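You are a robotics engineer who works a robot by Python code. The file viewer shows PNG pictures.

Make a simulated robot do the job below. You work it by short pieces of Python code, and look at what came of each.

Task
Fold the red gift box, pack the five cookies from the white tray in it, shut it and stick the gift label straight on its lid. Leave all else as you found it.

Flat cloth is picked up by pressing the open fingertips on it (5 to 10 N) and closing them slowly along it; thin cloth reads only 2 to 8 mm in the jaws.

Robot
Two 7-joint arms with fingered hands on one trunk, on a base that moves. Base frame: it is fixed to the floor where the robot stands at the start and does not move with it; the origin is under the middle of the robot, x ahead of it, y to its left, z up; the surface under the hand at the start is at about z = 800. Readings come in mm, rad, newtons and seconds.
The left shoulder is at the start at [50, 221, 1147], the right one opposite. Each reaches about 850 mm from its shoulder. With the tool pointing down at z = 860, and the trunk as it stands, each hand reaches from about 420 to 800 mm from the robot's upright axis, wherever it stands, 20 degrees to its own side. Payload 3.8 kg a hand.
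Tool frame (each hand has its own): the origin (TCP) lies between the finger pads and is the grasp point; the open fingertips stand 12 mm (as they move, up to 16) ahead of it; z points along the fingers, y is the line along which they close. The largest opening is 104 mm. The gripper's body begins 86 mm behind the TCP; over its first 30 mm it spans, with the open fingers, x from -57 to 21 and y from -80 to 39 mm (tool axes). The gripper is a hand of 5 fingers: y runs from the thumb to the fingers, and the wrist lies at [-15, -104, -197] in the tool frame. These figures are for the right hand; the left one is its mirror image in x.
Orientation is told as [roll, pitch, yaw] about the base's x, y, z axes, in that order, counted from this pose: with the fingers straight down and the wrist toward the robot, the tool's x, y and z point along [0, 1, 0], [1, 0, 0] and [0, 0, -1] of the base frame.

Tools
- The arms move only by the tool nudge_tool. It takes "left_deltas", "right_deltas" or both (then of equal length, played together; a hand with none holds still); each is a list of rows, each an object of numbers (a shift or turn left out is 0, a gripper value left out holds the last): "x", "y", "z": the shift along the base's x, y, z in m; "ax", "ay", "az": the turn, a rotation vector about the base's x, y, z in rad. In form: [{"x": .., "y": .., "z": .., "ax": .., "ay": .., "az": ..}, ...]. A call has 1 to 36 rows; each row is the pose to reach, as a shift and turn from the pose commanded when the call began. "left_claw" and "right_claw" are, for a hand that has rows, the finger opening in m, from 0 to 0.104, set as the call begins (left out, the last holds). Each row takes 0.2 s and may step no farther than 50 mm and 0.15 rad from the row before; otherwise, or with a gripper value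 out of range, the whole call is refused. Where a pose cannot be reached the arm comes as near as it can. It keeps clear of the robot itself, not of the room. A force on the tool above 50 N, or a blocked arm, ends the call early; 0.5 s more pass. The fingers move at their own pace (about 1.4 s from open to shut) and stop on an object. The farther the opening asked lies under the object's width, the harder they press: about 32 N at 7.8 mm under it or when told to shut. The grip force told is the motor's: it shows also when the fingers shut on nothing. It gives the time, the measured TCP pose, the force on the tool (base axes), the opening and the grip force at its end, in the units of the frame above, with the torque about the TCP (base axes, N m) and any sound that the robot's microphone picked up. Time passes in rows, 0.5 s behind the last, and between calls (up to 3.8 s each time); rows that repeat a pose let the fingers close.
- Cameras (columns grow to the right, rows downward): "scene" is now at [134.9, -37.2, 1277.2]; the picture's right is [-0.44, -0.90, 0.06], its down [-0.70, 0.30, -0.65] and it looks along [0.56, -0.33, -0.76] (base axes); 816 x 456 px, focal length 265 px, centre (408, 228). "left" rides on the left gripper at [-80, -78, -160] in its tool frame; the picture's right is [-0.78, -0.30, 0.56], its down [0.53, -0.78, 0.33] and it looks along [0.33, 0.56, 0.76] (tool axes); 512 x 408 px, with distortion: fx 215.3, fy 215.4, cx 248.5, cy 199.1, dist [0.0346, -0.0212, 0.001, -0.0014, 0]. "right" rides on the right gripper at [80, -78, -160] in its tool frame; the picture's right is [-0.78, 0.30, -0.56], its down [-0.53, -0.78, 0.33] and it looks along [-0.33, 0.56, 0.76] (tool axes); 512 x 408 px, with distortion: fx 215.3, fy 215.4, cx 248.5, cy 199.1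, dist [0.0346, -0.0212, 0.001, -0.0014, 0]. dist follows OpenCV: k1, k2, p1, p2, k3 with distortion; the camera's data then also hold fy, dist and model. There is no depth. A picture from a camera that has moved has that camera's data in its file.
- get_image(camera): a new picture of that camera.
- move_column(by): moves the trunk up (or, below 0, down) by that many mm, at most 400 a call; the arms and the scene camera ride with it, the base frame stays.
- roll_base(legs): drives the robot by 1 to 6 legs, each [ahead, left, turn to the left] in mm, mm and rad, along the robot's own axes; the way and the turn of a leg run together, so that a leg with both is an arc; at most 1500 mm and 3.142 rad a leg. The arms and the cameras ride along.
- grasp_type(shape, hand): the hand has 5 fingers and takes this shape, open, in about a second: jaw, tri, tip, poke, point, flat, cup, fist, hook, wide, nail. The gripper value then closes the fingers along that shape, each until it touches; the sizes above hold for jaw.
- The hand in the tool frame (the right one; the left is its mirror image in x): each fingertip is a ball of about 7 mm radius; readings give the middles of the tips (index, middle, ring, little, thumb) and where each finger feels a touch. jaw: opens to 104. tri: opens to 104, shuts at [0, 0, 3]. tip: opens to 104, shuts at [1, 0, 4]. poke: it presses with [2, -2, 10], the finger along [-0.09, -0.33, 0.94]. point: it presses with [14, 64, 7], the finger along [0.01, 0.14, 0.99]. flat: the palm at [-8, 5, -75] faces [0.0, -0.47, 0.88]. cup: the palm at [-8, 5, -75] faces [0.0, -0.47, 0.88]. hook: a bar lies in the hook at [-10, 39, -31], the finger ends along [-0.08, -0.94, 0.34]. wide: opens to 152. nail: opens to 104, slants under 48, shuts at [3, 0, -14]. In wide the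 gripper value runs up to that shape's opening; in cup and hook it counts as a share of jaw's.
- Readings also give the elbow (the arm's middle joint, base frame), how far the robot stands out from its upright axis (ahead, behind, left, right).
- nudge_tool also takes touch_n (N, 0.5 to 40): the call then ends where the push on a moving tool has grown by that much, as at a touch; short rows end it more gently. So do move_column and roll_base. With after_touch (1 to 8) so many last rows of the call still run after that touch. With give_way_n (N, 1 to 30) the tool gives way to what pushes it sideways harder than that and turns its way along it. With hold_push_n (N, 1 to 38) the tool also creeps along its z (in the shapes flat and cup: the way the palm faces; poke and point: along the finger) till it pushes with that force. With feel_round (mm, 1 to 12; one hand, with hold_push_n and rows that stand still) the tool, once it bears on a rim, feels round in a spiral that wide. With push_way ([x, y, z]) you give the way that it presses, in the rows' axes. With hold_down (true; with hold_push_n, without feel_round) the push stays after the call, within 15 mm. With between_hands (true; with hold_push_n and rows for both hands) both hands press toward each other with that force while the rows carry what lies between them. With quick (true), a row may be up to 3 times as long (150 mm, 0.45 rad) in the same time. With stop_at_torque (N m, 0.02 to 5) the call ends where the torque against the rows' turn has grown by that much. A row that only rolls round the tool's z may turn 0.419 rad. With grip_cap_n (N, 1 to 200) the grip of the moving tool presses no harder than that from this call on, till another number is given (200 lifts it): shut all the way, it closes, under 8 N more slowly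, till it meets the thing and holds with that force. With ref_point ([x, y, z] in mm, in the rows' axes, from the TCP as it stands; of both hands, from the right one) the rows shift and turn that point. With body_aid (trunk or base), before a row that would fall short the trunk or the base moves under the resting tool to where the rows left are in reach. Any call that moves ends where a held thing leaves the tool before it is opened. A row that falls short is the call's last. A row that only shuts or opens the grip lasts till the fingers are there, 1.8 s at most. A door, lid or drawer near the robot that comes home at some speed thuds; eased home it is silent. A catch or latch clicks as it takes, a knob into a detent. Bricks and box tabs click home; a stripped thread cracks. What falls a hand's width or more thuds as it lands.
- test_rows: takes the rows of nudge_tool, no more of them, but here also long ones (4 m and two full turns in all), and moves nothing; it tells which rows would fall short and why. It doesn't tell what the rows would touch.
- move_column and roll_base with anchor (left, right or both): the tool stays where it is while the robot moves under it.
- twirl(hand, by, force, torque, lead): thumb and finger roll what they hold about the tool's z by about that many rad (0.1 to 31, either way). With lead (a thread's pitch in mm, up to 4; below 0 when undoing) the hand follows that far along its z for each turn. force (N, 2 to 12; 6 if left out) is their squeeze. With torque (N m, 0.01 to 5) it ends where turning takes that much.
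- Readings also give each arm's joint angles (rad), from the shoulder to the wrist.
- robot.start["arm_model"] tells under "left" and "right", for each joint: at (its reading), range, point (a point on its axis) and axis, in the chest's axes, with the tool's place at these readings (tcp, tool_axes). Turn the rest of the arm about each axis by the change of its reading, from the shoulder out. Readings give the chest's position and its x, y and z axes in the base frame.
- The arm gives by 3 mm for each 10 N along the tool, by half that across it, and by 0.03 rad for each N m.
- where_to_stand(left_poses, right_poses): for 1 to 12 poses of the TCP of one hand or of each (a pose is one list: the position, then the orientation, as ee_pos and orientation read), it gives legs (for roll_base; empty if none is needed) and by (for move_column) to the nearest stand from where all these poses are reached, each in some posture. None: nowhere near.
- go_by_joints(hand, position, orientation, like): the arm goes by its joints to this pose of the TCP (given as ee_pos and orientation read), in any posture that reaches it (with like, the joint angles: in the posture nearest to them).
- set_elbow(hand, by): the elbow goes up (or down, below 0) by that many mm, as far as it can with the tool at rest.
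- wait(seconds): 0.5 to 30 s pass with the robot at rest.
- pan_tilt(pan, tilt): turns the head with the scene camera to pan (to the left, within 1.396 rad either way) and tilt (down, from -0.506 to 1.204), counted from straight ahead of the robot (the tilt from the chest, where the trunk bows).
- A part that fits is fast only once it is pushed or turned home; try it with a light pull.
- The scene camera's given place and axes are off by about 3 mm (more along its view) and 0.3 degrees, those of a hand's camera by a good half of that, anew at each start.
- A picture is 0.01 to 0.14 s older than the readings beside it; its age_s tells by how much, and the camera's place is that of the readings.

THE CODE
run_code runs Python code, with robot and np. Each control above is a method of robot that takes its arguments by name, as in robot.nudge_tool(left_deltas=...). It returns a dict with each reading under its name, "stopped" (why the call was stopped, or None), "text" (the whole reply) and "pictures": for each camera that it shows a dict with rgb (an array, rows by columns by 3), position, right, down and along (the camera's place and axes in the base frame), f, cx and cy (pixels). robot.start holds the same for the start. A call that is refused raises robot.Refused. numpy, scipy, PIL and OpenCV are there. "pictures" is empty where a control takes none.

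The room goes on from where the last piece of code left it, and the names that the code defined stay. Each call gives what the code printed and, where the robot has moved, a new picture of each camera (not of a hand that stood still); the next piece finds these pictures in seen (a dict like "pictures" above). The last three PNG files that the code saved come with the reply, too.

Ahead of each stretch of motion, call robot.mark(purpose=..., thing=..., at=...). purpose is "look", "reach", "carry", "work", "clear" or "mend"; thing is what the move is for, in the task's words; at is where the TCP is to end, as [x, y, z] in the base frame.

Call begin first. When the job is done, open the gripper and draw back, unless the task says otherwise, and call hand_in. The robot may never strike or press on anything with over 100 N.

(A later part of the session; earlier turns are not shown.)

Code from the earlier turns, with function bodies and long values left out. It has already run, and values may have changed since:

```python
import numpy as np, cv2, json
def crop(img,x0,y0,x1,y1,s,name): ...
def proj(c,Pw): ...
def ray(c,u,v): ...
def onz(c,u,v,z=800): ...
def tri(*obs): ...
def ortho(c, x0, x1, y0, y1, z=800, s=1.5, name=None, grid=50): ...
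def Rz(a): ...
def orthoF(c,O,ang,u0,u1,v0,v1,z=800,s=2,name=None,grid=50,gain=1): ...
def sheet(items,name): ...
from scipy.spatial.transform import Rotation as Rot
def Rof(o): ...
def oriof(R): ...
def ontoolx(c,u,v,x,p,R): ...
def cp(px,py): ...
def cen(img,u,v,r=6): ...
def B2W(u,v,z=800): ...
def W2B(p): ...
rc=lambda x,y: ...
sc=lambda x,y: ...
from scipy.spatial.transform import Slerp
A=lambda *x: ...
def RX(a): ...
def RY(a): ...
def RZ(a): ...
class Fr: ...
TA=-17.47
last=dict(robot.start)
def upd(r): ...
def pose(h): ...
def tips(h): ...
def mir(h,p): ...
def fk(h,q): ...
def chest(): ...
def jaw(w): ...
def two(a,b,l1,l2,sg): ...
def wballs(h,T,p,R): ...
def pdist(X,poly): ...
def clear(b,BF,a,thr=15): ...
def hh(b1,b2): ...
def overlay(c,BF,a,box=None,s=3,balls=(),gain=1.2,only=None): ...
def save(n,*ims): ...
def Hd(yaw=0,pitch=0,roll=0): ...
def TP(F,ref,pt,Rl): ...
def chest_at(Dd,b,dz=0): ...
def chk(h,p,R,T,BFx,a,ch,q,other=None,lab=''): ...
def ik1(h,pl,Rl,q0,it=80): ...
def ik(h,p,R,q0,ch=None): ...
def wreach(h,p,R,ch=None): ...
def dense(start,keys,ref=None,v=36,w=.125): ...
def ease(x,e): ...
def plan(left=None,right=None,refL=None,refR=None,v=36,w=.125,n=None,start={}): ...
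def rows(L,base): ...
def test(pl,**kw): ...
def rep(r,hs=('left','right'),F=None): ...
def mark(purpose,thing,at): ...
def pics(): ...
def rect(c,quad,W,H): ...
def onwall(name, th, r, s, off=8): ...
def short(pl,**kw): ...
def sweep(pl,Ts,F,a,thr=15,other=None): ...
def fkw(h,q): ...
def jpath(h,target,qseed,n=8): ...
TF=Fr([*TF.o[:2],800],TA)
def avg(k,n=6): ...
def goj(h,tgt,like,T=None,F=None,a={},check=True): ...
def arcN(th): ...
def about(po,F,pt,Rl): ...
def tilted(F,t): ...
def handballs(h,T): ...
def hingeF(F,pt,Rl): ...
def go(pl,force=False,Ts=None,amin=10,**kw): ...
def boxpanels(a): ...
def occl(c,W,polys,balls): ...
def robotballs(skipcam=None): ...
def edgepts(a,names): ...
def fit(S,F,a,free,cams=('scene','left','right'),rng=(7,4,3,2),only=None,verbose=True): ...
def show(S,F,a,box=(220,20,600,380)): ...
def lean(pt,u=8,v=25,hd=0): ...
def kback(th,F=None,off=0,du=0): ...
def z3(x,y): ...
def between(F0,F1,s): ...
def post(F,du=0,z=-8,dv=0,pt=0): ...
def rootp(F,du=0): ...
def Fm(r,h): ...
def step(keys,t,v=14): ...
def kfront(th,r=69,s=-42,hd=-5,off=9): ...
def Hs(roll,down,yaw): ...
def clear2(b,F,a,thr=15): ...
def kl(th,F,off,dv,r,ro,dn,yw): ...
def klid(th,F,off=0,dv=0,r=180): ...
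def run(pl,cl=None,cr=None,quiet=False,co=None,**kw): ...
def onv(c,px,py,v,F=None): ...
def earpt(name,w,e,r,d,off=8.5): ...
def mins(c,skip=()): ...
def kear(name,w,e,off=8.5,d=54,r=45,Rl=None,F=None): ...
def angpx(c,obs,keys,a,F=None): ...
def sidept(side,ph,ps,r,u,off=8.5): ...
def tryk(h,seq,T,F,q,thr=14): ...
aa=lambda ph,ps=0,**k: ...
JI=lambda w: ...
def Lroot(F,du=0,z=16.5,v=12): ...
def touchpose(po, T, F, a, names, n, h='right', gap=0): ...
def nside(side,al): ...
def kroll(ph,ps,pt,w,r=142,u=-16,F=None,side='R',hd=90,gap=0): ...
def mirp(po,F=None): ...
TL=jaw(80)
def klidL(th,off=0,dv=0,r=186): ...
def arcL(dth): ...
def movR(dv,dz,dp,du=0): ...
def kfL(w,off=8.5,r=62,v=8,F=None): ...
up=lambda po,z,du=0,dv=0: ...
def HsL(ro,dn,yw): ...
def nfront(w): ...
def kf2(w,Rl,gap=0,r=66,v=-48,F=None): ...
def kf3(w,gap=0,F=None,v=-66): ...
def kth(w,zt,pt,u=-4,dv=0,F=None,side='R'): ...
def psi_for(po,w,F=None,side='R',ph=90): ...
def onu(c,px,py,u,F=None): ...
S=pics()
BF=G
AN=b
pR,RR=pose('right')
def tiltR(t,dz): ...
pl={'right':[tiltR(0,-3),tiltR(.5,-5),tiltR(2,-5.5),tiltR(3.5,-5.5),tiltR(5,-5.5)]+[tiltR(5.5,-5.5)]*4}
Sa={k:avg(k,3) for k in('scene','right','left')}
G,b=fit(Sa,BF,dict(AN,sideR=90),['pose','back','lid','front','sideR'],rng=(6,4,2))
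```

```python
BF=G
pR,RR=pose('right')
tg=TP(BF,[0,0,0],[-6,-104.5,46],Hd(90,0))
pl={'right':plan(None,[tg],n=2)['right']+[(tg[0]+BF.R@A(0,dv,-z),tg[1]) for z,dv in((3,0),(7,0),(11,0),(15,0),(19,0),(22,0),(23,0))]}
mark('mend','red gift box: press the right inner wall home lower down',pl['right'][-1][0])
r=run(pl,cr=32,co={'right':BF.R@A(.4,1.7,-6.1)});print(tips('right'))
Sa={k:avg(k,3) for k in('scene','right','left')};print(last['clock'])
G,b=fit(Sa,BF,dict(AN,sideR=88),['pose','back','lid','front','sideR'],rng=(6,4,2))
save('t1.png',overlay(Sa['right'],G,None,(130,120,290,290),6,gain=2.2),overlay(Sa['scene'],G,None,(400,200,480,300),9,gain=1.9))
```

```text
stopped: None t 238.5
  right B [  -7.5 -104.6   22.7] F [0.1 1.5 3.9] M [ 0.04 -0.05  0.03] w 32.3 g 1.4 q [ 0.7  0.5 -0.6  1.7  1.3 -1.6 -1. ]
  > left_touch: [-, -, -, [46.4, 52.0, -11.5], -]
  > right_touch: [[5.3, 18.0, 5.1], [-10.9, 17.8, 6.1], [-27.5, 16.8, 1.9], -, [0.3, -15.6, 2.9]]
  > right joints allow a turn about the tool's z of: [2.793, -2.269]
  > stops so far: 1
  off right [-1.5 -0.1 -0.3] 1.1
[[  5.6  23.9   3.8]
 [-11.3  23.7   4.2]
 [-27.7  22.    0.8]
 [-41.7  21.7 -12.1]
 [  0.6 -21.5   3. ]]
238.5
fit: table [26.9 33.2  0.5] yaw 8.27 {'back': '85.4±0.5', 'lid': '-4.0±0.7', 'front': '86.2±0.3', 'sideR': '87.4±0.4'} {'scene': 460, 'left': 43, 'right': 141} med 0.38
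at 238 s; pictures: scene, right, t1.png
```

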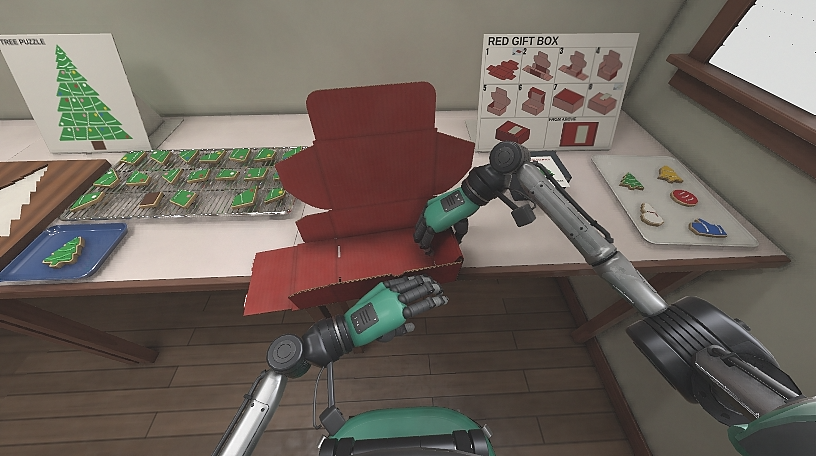

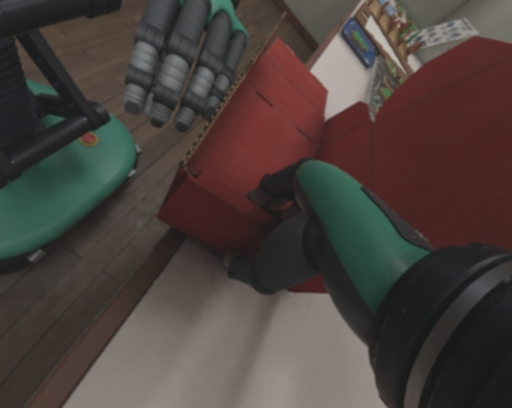

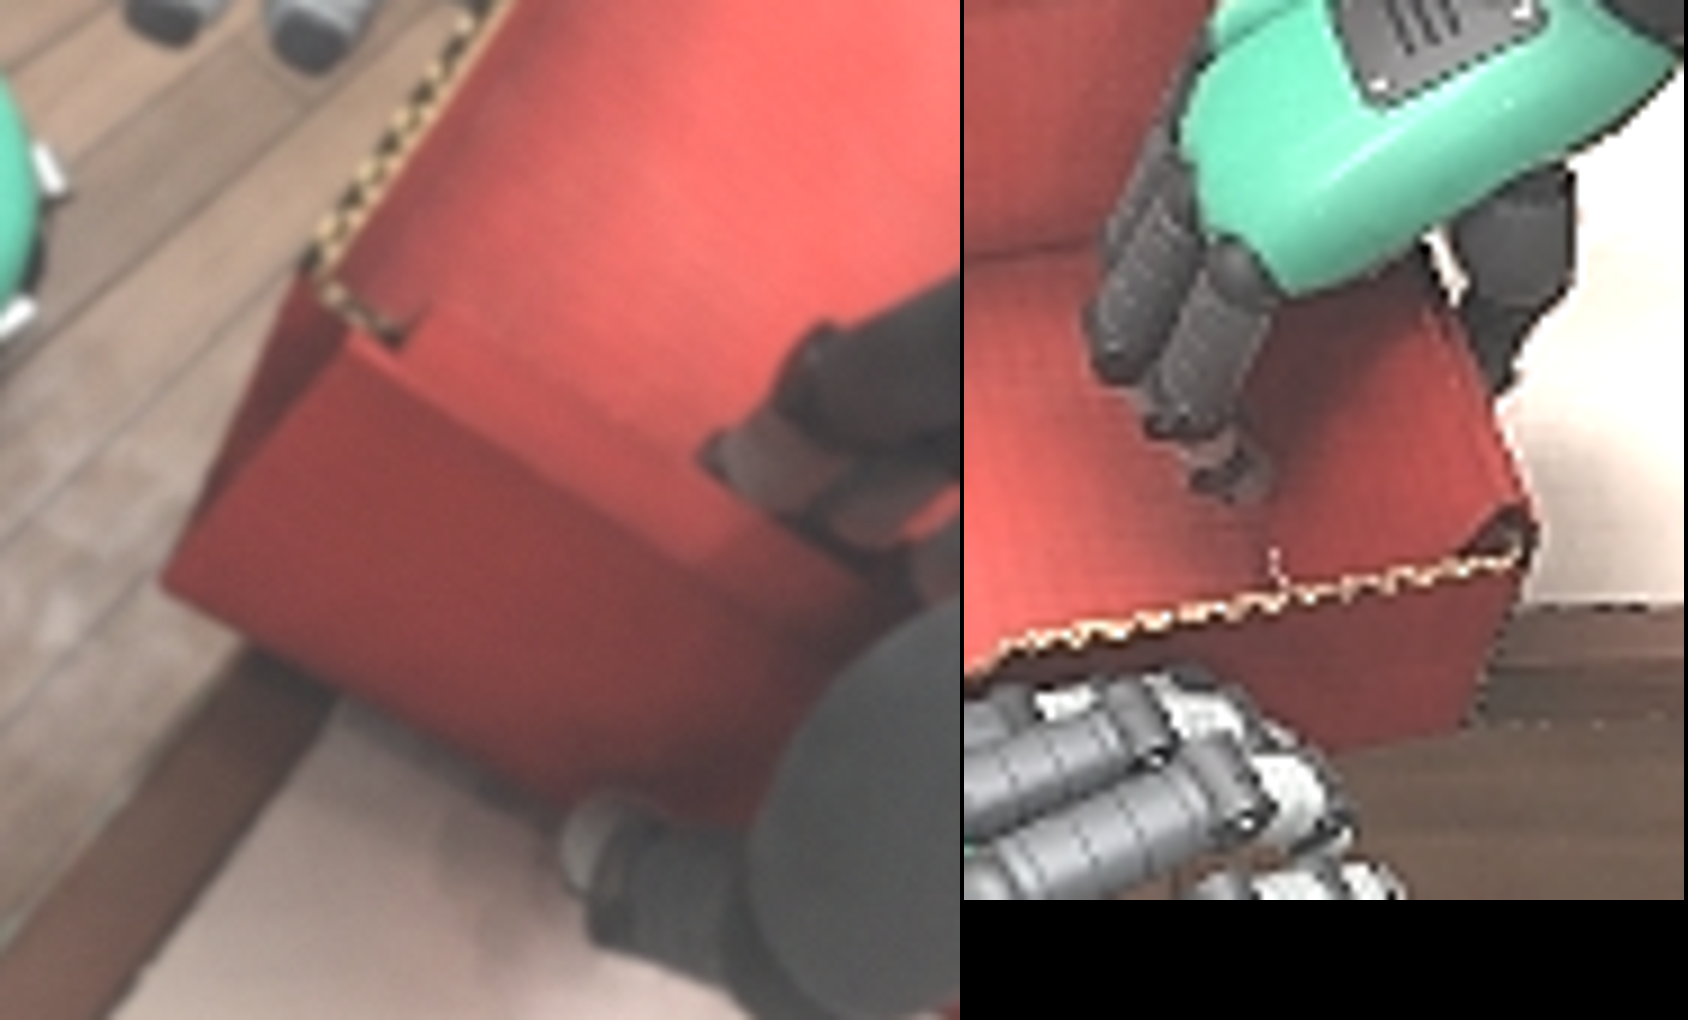

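```python
BF=G
pR,RR=pose('right')
pl={'right':[(pR+BF.R@A(0,-x,0),RR) for x in(2,4,6,8)]};pl['right']+=pl['right'][-1:]*6
r=run(pl,cr=0);print(tips('right'))
Sa={k:avg(k,3) for k in('scene','right','left')};print(last['clock'])
G,b=fit(Sa,BF,dict(AN,sideR=88,inR=172),['pose','back','lid','front','sideR'],rng=(6,4,2))
save('t1.png',overlay(Sa['right'],G,None,(130,120,290,290),6,gain=2.2),overlay(Sa['scene'],G,None,(400,200,480,300),9,gain=1.9))
```

```text
stopped: None t 241.2
  right B [  -6.5 -114.7   21.3] F [-0.7  0.2 -0.5] M [ 0.03  0.04 -0.04] w 25.1 g 31.7 q [ 0.7  0.5 -0.6  1.7  1.3 -1.6 -1.1]
  > left_mean force: [0.1, -0.09, 0.03]
  > right_mean force: [-0.13, -0.23, 0.15]
  > right_touch: [[6.2, 16.8, 4.7], [-11.2, 14.2, 3.6], [-27.9, 13.0, 1.3], -, [1.4, -10.3, 0.9]]
  > right joints allow a turn about the tool's z of: [2.793, -2.269]
  > stops so far: 1
  off right [-0.9 -1.8 -1.4] 0.2
[[  6.1  20.7   3.7]
 [-10.6  19.9   3.2]
 [-28.   17.7  -1.1]
 [-41.9  19.1 -12.1]
 [  1.5 -14.9   0.6]]
241.2
fit: table [28.7 29.2  0.5] yaw 5.71 {'back': '81.7±1.2', 'lid': '-2.7±1.8', 'front': '89.4±0.4', 'sideR': '86.2±0.5'} {'scene': 275, 'left': 7, 'right': 108} med 0.4
at 241 s; pictures: scene, right, t1.png
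```

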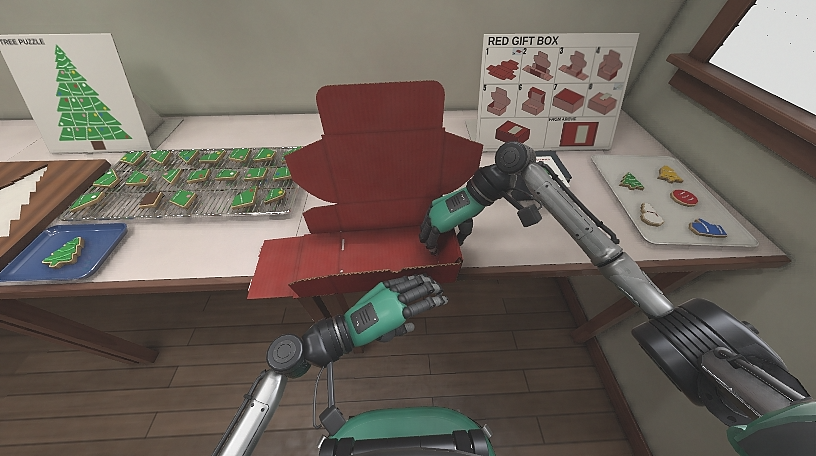

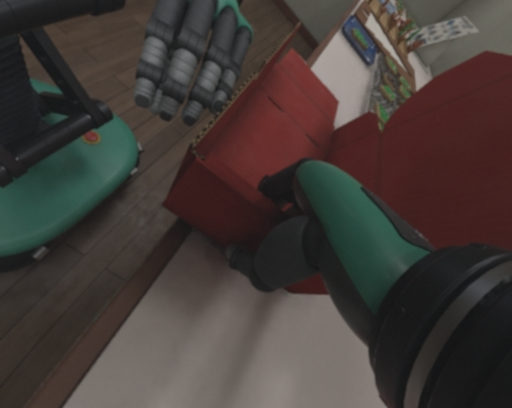

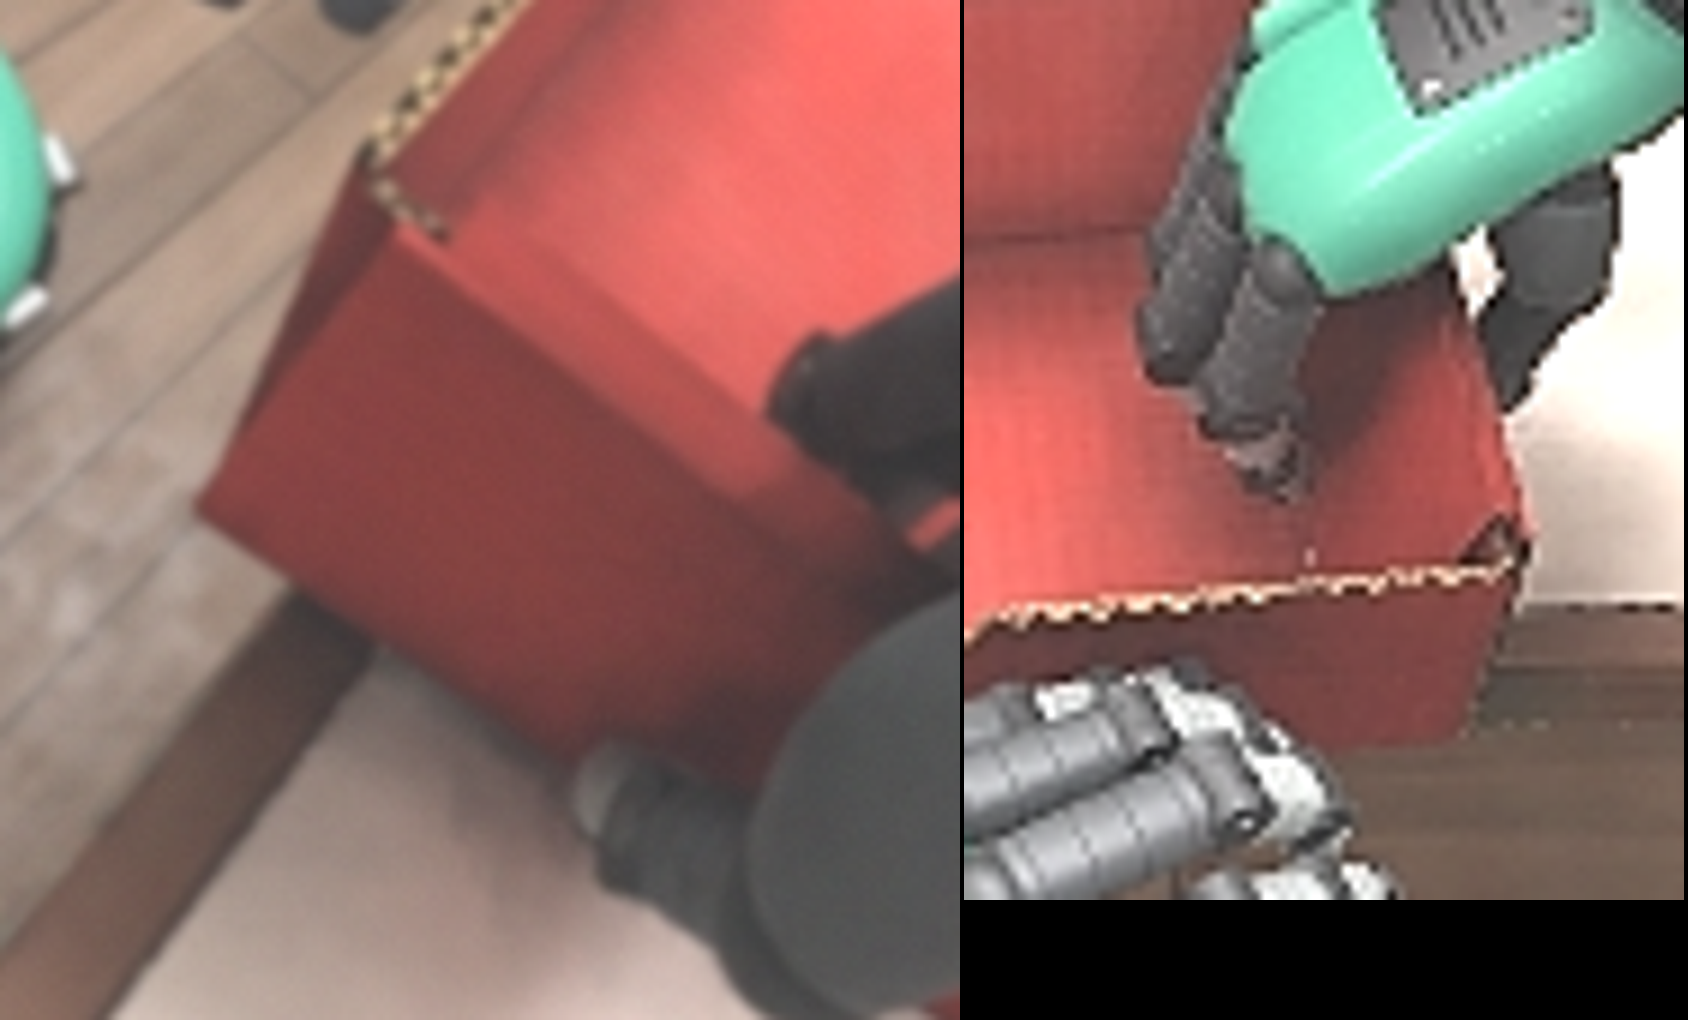

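```python
G=Fr(TF.w([37,28,.5]),TA+3)
G,b=fit(Sa,G,dict(AN,back=85,front=86,lid=-4,sideR=87.5,inR=171),['pose','back','lid','front'],rng=(12,8,5,3,2));BF=G;AN=b
pR,RR=pose('right');pL,RL=pose('left');print(BF.l(pR+tips('right')@RR.T).round(1),np.degrees(Rot.from_matrix((BF.R@Hd(90)).T@RR).as_rotvec()).round(1))
HB=TP(BF,[0,0,0],[4,52,18],Hd(-86));sl=Slerp([0,1],Rot.from_matrix([RL,HB[1]]))
kL=[up((pL,RL),25,-8,8),(BF.w([-140,15,105]),sl(.35).as_matrix()),(BF.w([-70,45,128]),sl(.8).as_matrix()),(BF.w([-4,52,85]),HB[1]),HB]
pl=plan(kL,None,v=32);print(short(pl),sweep(pl,{'left':TL},BF,AN,20))
save('t1.png',overlay(Sa['scene'],G,b,(230,60,520,350),4,gain=1.3))
```

```text
fit: table [37.  29.   0.5] yaw 3.63 {'back': '85.2±0.6', 'lid': '-3.4±0.9', 'front': '85.4±0.3'} {'scene': 483, 'left': 23, 'right': 97} med 0.39
[[ -15.   -90.    17.4]
 [   1.7  -89.3   17.7]
 [  19.3  -90.    21.8]
 [  33.1  -87.2   32.6]
 [  -7.3 -125.    20.9]] [ 0.9  0.6 -5. ]
N=13 every row is in reach {'l:front': (6, 'l2', 0), 'hands': (42, 'm1', 'r1', 12), 'l:base': (5, 'm2', 12), 'l:sideL': (15, 't2', 12), 'l:table': (8, 'm2', 12)}
at 241 s; pictures: scene, t1.png
```

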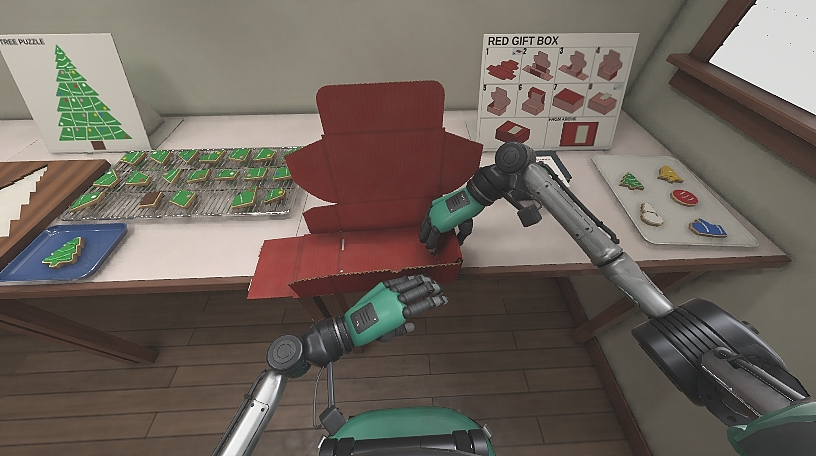

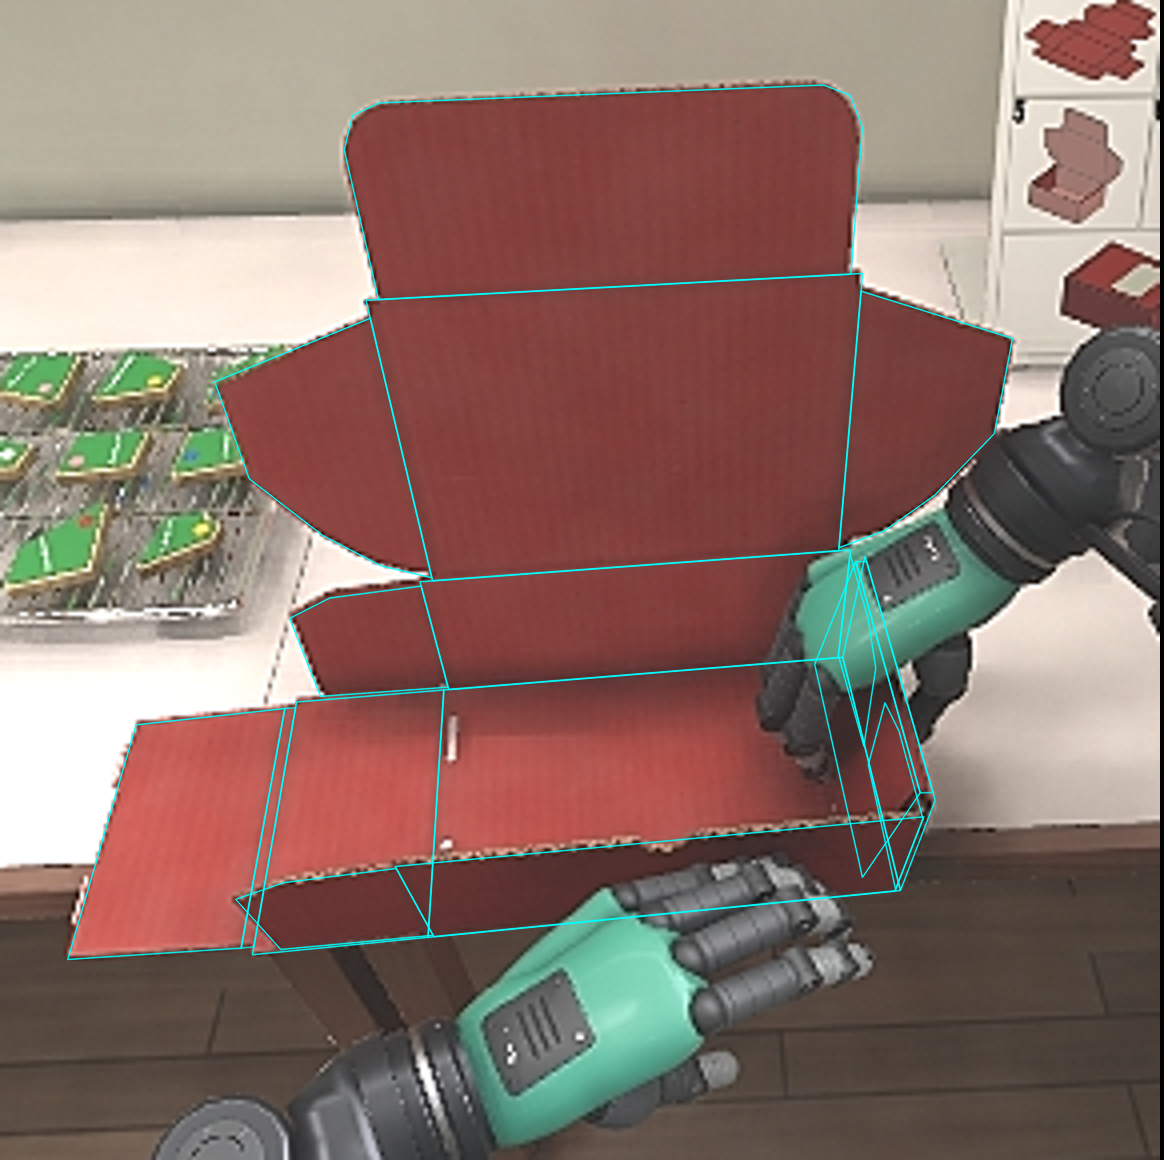

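```python
mark('reach','red gift box: hold the base down',HB[0])
r=go(pl,Ts={'left':TL})
Sa={k:avg(k,4) for k in('scene','right','left')}
G,b=fit(Sa,BF,AN,['pose','back','lid','front'],rng=(5,3,2))
save('t1.png',overlay(Sa['left'],G,None,(120,60,330,250),7,gain=2.6));print(last['right_grip_width'],tips('right'))
```

```text
stopped: None t 244.2
  left B [ 1.5 52.6 19.7] F [-0.3  0.  -0.1] M [ 0.06 -0.05 -0.01] w 79.2 g 0.1 q [ 0.6  0.5 -0.5  1.8  1.1 -1.5 -0.8]
  > right_touch: [[5.8, 16.0, 4.0], [-10.2, 14.9, 3.9], [-27.0, 13.2, 0.8], -, [1.6, -10.5, 2.5]]
  > left joints allow a turn about the tool's z of: [2.618, -2.443]
  > stops so far: 1
  off left [-2.5  0.6  1.7] 0.2
fit: table [34.6 29.   0.5] yaw 4.89 {'back': '86.8±1.2', 'lid': '-6.3±1.8', 'front': '85.2±0.3'} {'scene': 356, 'left': 39, 'right': 32} med 0.3
23.9 [[  6.2  20.3   3.9]
 [-10.6  19.9   3.2]
 [-26.5  18.8  -0.2]
 [-41.9  19.1 -12.1]
 [  1.2 -14.7   2.2]]
at 244 s; pictures: scene, left, t1.png
```

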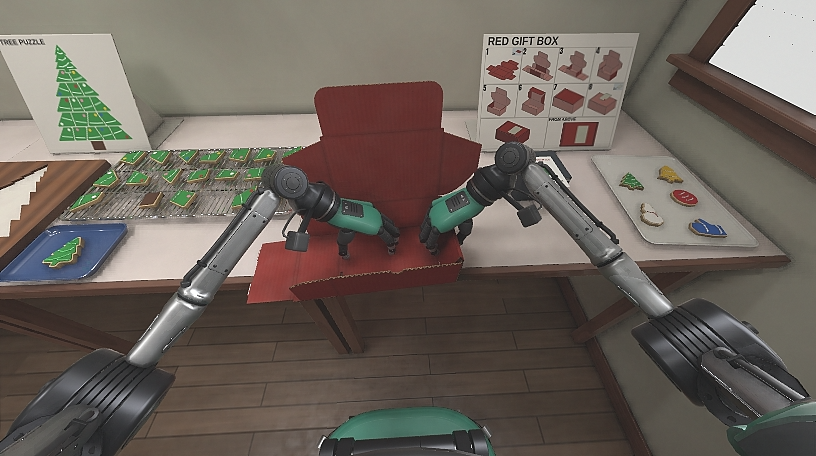

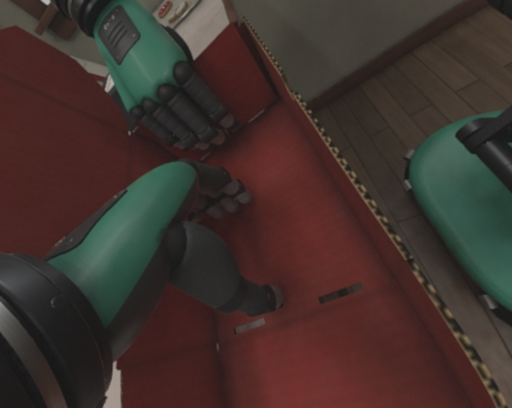

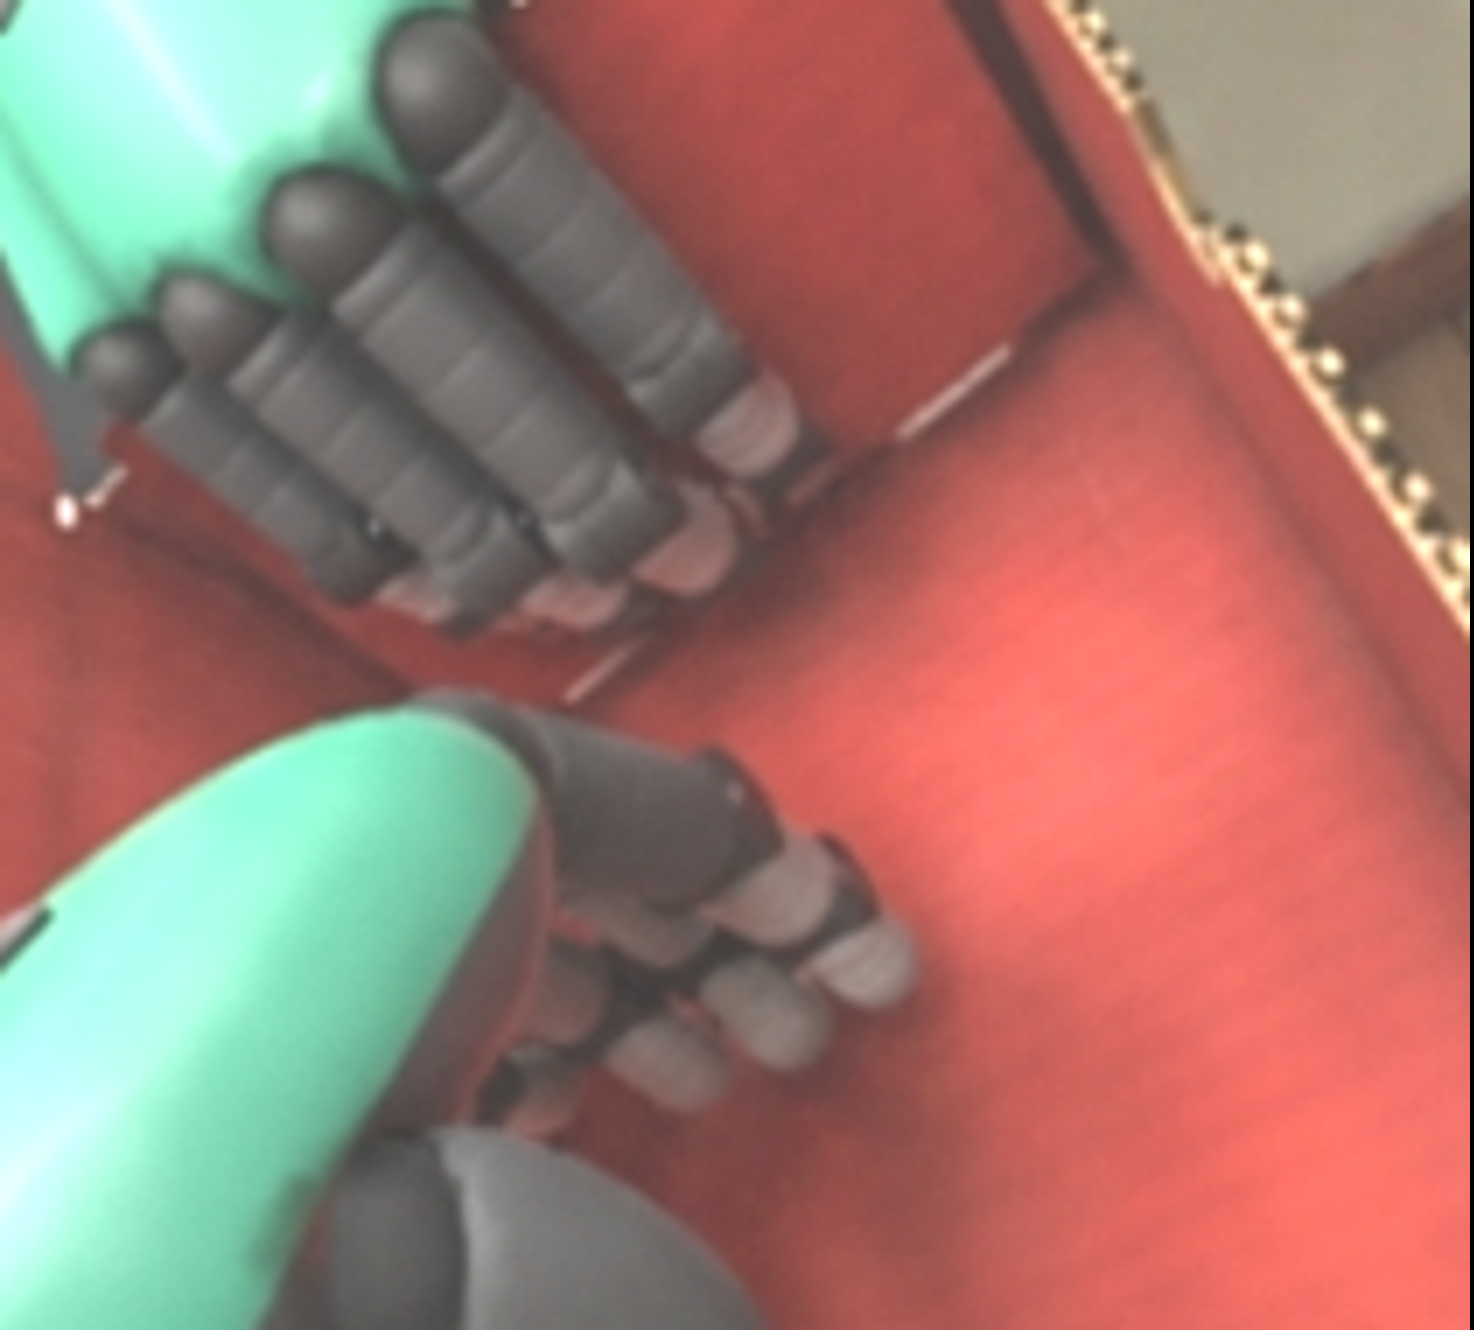

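```python
BF=G
pL,RL=pose('left');tgt=(pL+A(0,0,-5),RL)
mark('work','red gift box: hold the base down',tgt[0])
r=run({'left':[tgt]*6},hold_push_n=30,hold_down=True,push_way=[0,0,-1])
S=pics();G,b=fit(S,BF,AN,['pose','back','lid','front'],rng=(5,3,2));BF=G
pR,RR=pose('right');print(BF.l(pR+tips('right')@RR.T).round(1),last['right_ft_force'])
pl={'right':[(pR+BF.R@A(0,-x,0),RR) for x in(3,6,9,12,15,18)]}
mark('work','red gift box: push the right inner wall home',pl['right'][-1][0])
r=run(pl,touch_n=14);print(tips('right'))
Sa={k:avg(k,3) for k in('scene','right','left')}
G,b=fit(Sa,BF,AN,['pose','back','lid','front','sideR'],rng=(5,3,2))
save('t1.png',overlay(Sa['left'],G,None,(120,20,330,220),5,gain=2.6),overlay(Sa['right'],G,None,(130,120,290,290),5,gain=2.2))
```

```text
stopped: None t 245.9
  left B [ 5.2 49.4 13.9] F [-4.1  0.6 31.1] M [ 0.01 -0.02 -0.06] w 81.5 g 0.0 q [ 0.6  0.4 -0.6  1.8  1.1 -1.4 -0.8]
  > left_mean force: [-2.68, 0.79, 26.77]
  > left_still pressing with: 30
  > left_touch: [-, [8.0, 45.0, 10.4], -, -, [-4.7, -55.1, 10.0]]
  > right_mean force: [3.47, 0.09, 0.28]
  > right_touch: [[6.1, 15.6, 4.9], [-11.1, 15.3, 4.0], [-26.9, 13.1, 0.7], -, [-0.4, -9.7, 2.6]]
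  > left joints allow a turn about the tool's z of: [2.618, -2.443]
  > stops so far: 1
  off left [ 0.1 -3.1 -0.8] 0.8
fit: table [34.9 28.8  0.5] yaw 4.91 {'back': '89.3±0.8', 'lid': '-9.5±1.3', 'front': '85.0±0.3'} {'scene': 363, 'left': 47, 'right': 56} med 0.3
[[ -15.5  -89.4   17.7]
 [   1.3  -88.7   18.2]
 [  17.3  -88.8   21.5]
 [  32.8  -87.4   33.2]
 [  -7.  -124.6   19.3]] [4.2, -0.9, -0.3]
stopped: None t 247.6
  right B [  -8.8 -120.4   22.8] F [ 2.5 13.4  0.2] M [ 0.09 -0.01 -0.08] w 22.8 g 32.0 q [ 0.7  0.6 -0.6  1.7  1.3 -1.6 -1.1]
  > left_still pressing with: 30
  > left_touch: [-, [8.4, 52.8, 11.4], -, -, [-2.6, -48.2, 10.6]]
  > right_touch: [[6.0, 18.2, 5.7], [-10.7, 15.9, 4.4], [-28.4, 13.8, 0.7], -, [0.8, -7.9, 0.7]]
  > right joints allow a turn about the tool's z of: [2.793, -2.269]
  > stops so far: 1
  off right [-0.8  6.8  1. ] 0.5
[[  5.4  22.3   3.8]
 [-11.1  21.3   2.8]
 [-28.2  19.9  -0.9]
 [-41.9  19.1 -12.1]
 [ -0.4 -12.2   1.4]]
fit: table [35.6 21.2  0.5] yaw 4.19 {'back': '89.1±0.8', 'lid': '-9.2±1.3', 'front': '84.9±0.3', 'sideR': '87.6±0.4'} {'scene': 385, 'left': 41, 'right': 50} med 0.29
at 248 s; pictures: scene, right, left, t1.png
```

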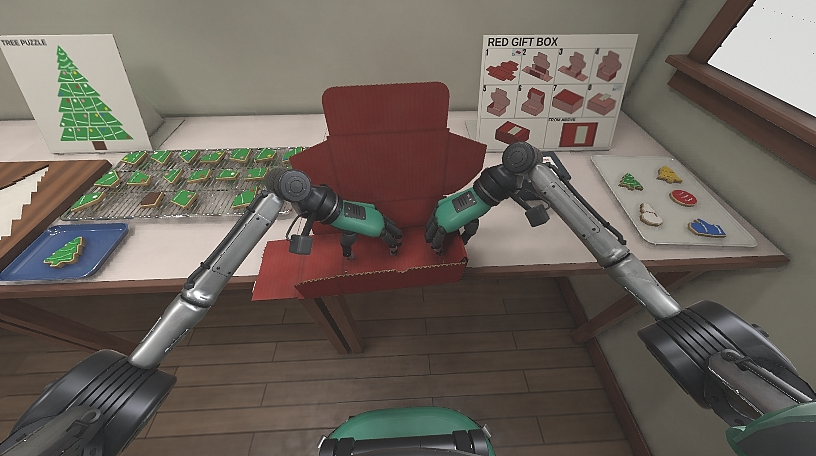

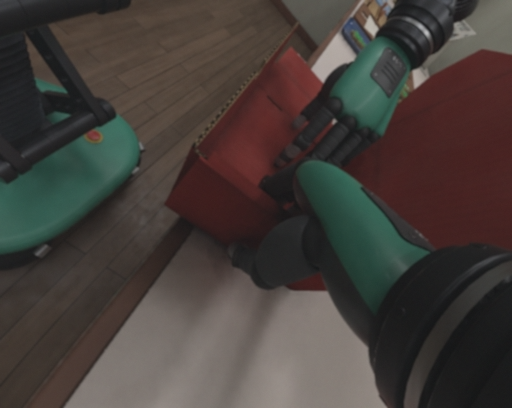

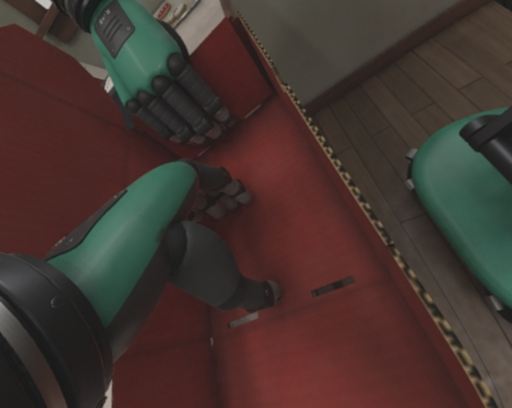

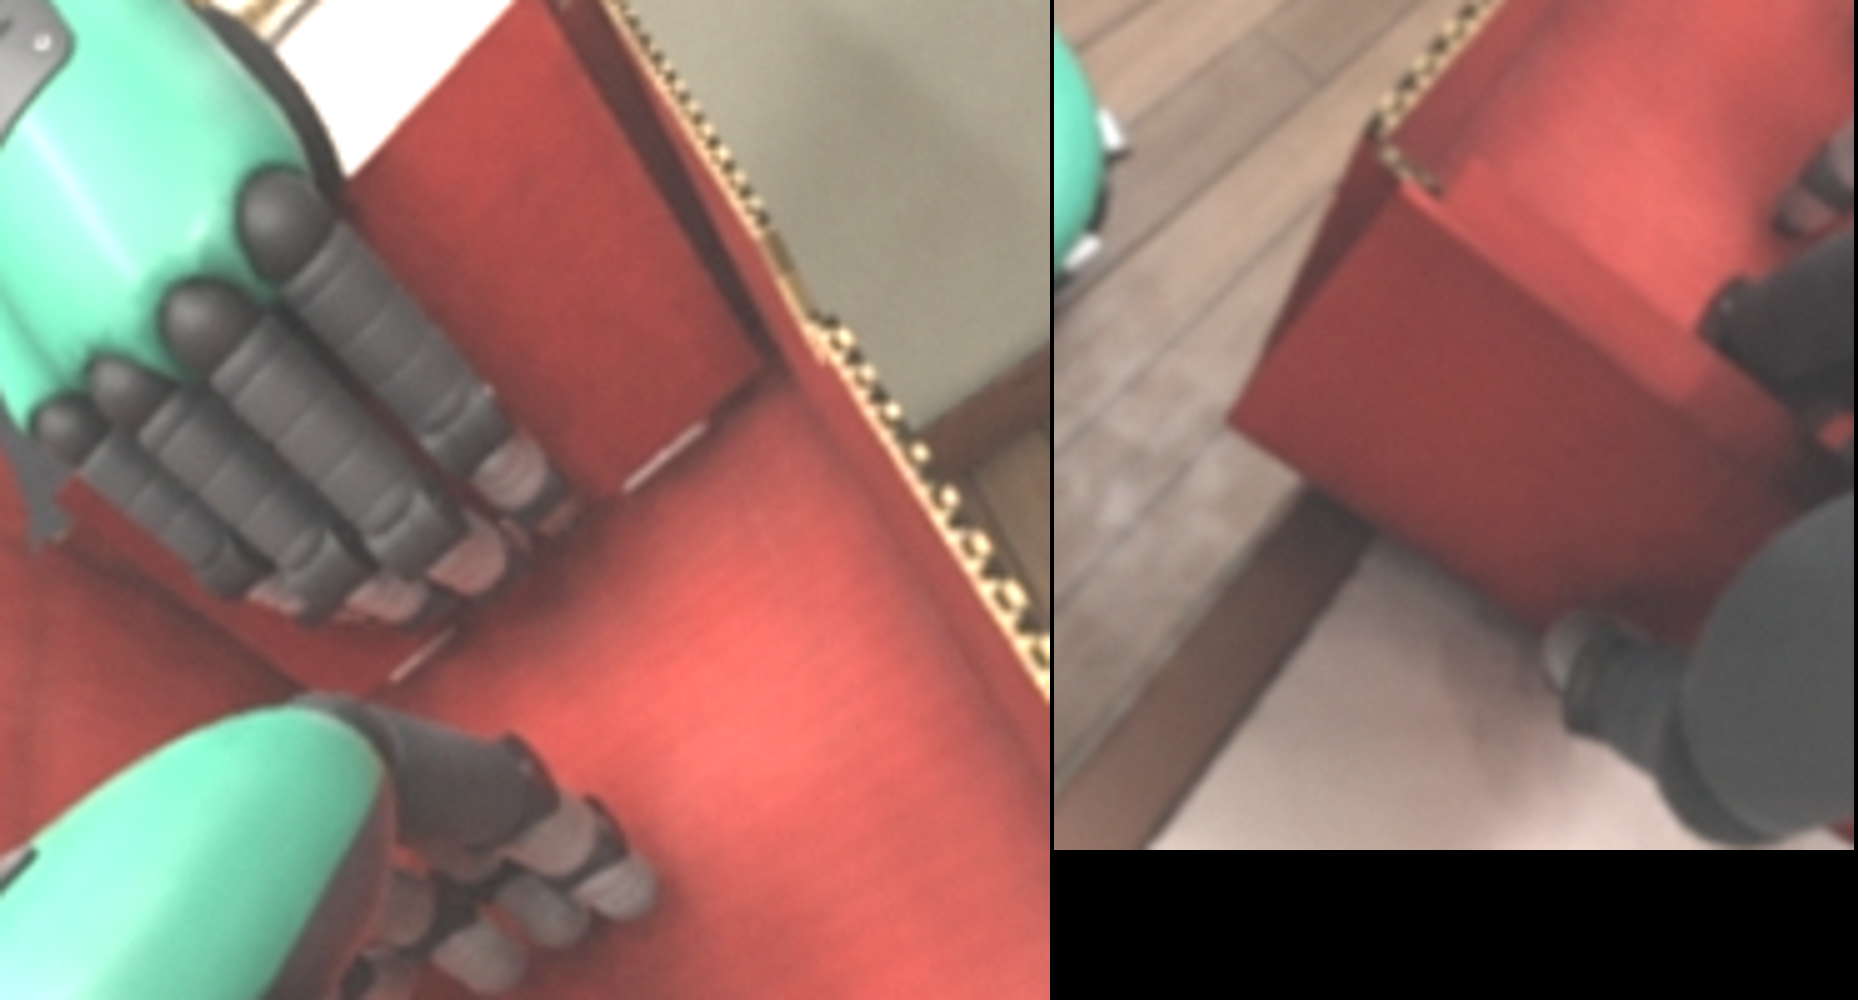

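```python
BF=G
pR,RR=pose('right');c=BF.l(pR+RR@A(0,4,2));print(c)
def rollR(t,dv=0,dz=0): p,R=about((pR,RR),BF,c,RX(t));return p+BF.R@A(0,dv,dz),R
pl={'right':[rollR(0,0),rollR(2,1.5,.3),rollR(5,1.5,.8),rollR(8,1,1.3),rollR(11,0,1.8)]+[rollR(12,-.5,2)]*4}
r=run(pl,co={'right':BF.R@A(.8,-6.8,-1)});print(tips('right'))
Sa={k:avg(k,3) for k in('scene','right','left')}
G,b=fit(Sa,BF,AN,['pose','back','lid','front','sideR'],rng=(5,3,2))
save('t1.png',overlay(Sa['left'],G,None,(120,20,330,220),5,gain=2.6),overlay(Sa['right'],G,None,(130,120,290,290),5,gain=2.2))
```

```text
[  -7.76426288 -108.87574191   20.76422548]
stopped: None t 249.9
  right B [  -8.7 -113.2   22.8] F [ 4.3  4.2 -0.4] M [-0.21  0.04 -0.07] w 21.9 g 32.3 q [ 0.6  0.6 -0.5  1.6  1.5 -1.5 -1.2]
  > left_mean force: [-3.52, -5.55, 28.67]
  > left_still pressing with: 30
  > left_touch: [-, [7.5, 50.8, 11.7], -, -, [-4.1, -57.0, 10.3]]
  > right_mean force: [3.62, 3.87, -0.07]
  > right_touch: [[7.2, 16.0, 4.2], [-9.8, 15.0, 2.3], [-27.1, 13.3, -0.8], -, [-0.8, -8.5, 2.1]]
  > right joints allow a turn about the tool's z of: [2.793, -2.094]
  > stops so far: 1
  off right [-1.2  0.4 -1.1] 0.7
[[  5.   20.    4.1]
 [-11.5  19.3   3. ]
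 [-27.6  18.2  -1. ]
 [-41.9  19.1 -12.1]
 [  0.2 -13.1   0.7]]
fit: table [34.8 21.   0.5] yaw 4.14 {'back': '88.1±0.7', 'lid': '-7.2±1.1', 'front': '85.3±0.3', 'sideR': '85.7±0.7'} {'scene': 395, 'left': 58, 'right': 68} med 0.34
at 250 s; pictures: scene, right, t1.png
```

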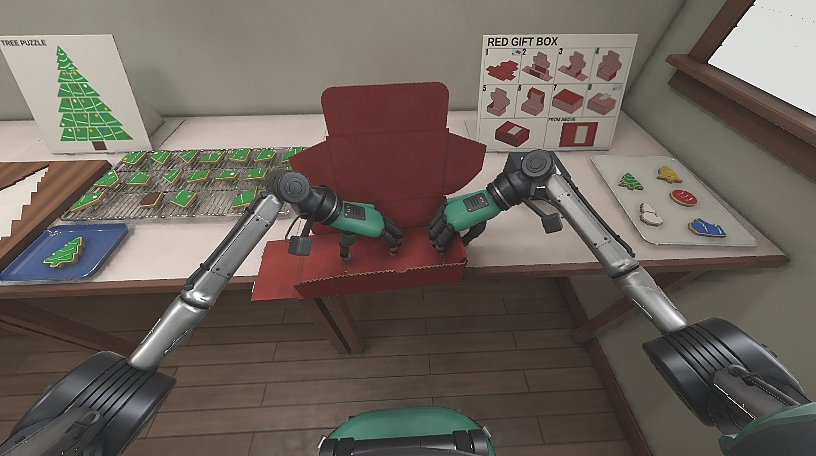

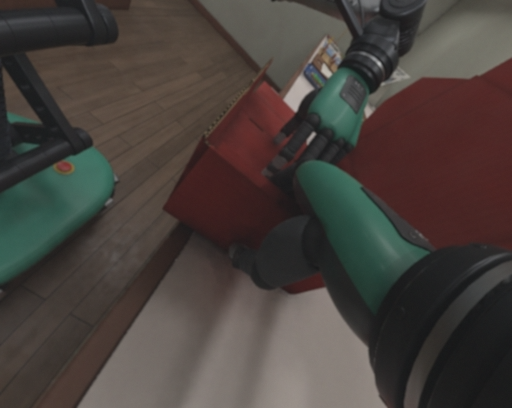

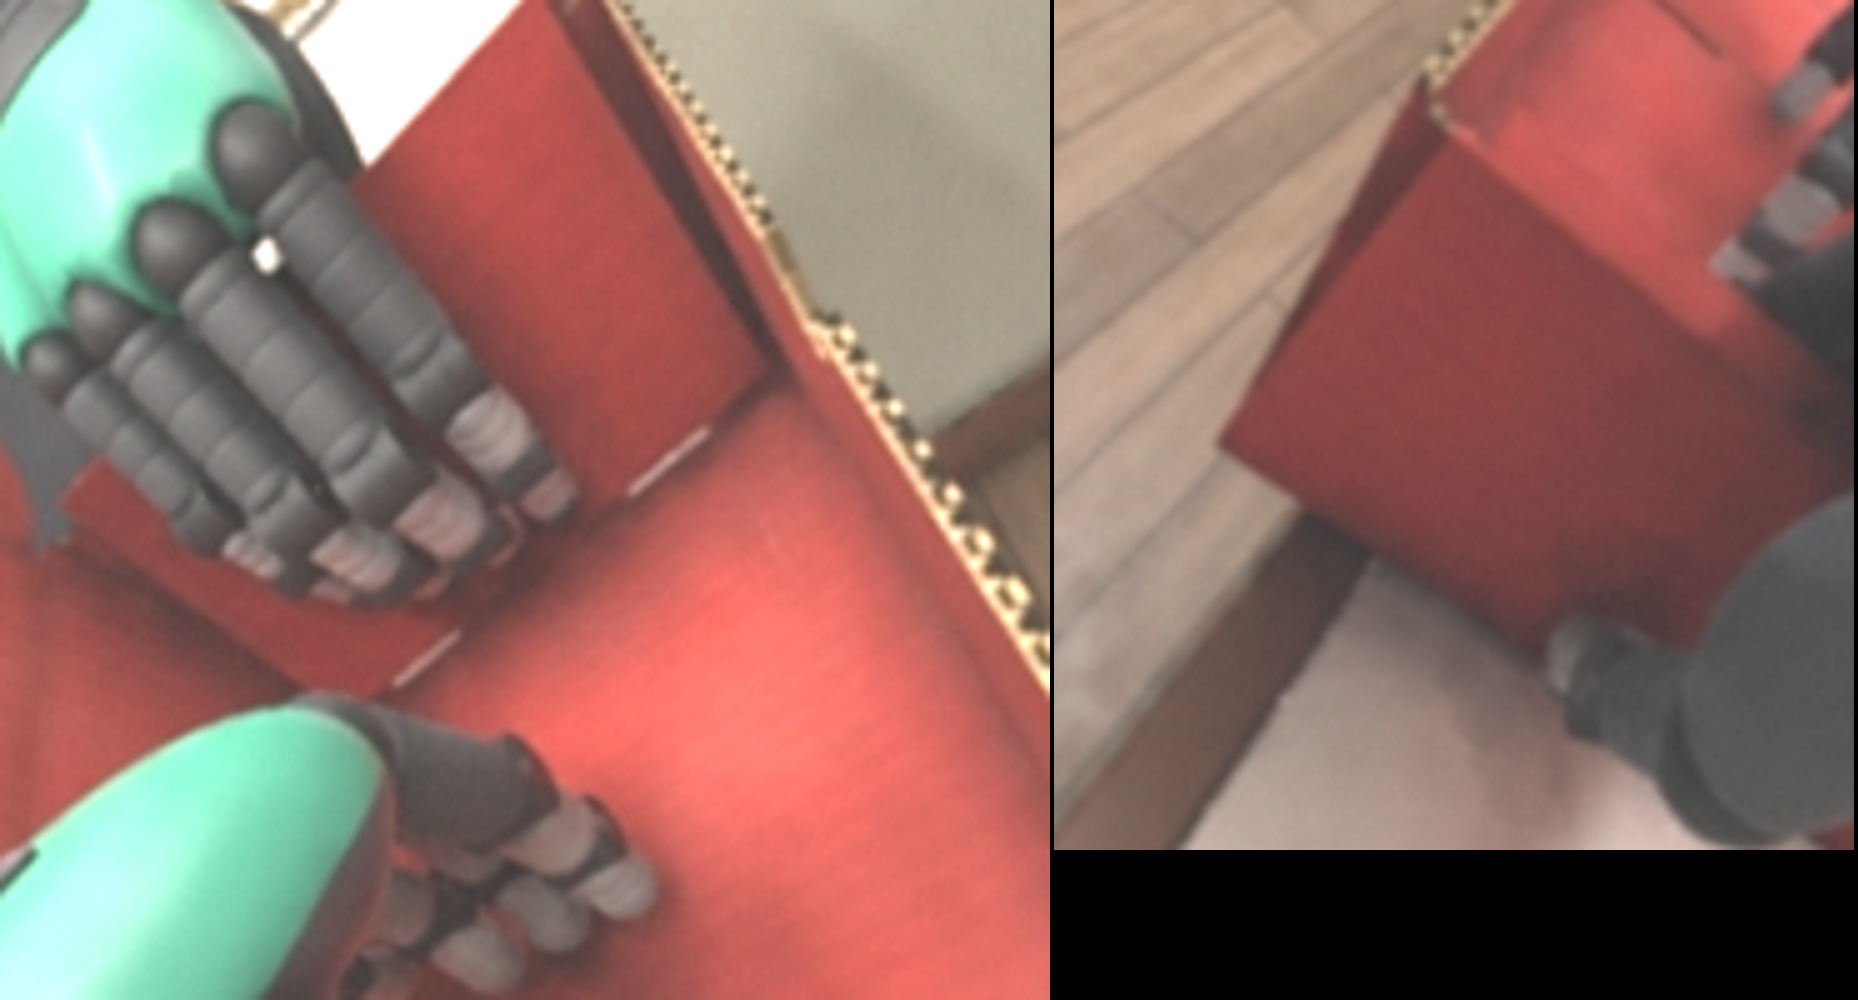

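```python
BF=G
Sa={k:avg(k,10) for k in('scene','right','left')}
c=Sa['left']
def onzB(c,px,py,z,F=None): F=F or BF;return F.l(onz(c,px,py,F.o[2]+z))
for nm,px,py in [('tabF back',120+630/5,20+495/5),('tabF front',120+706/5,20+430/5),('tabB back',120+397/5,20+686/5),('tabB front',120+459/5,20+633/5),('corner',120+758/5,20+372/5)]:
    print(nm,onzB(c,px-.5,py-.5,3).round(1),onzB(c,px-.5,py-.5,8).round(1))
pR,RR=pose('right')
for t in last['right_touch']:
    if t: print('touch',BF.l(pR+RR@np.array(t)).round(1))
im=overlay(c,BF,dict(AN,sideR=88,inR=170),(100,0,400,350),4,gain=2.6,only=('base','inR','ridgeR','sideR','front','frontR','backR'))
save('t1.png',im)
save('t2.png',overlay(c,BF,None,(205,0,295,110),12,gain=2.8),overlay(Sa['right'],BF,None,(190,120,250,175),12,gain=2.2))
```

```text
tabF back [ -28.5 -101.     3. ] [-30.1 -94.1   8. ]
tabF front [ -52.6 -101.8    3. ] [-53.5 -94.8   8. ]
tabB back [  55.6 -101.     3. ] [ 51.5 -94.    8. ]
tabB front [  31.2 -101.8    3. ] [ 27.9 -94.8   8. ]
corner [ -69.7 -106.3    3. ] [-70.  -99.2   8. ]
touch [-16.3 -97.2  21.6]
touch [  0.7 -97.2  23.4]
touch [ 18.1 -98.1  26.2]
touch [  -6.4 -121.    19.2]
at 250 s; pictures: t1.png, t2.png
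```

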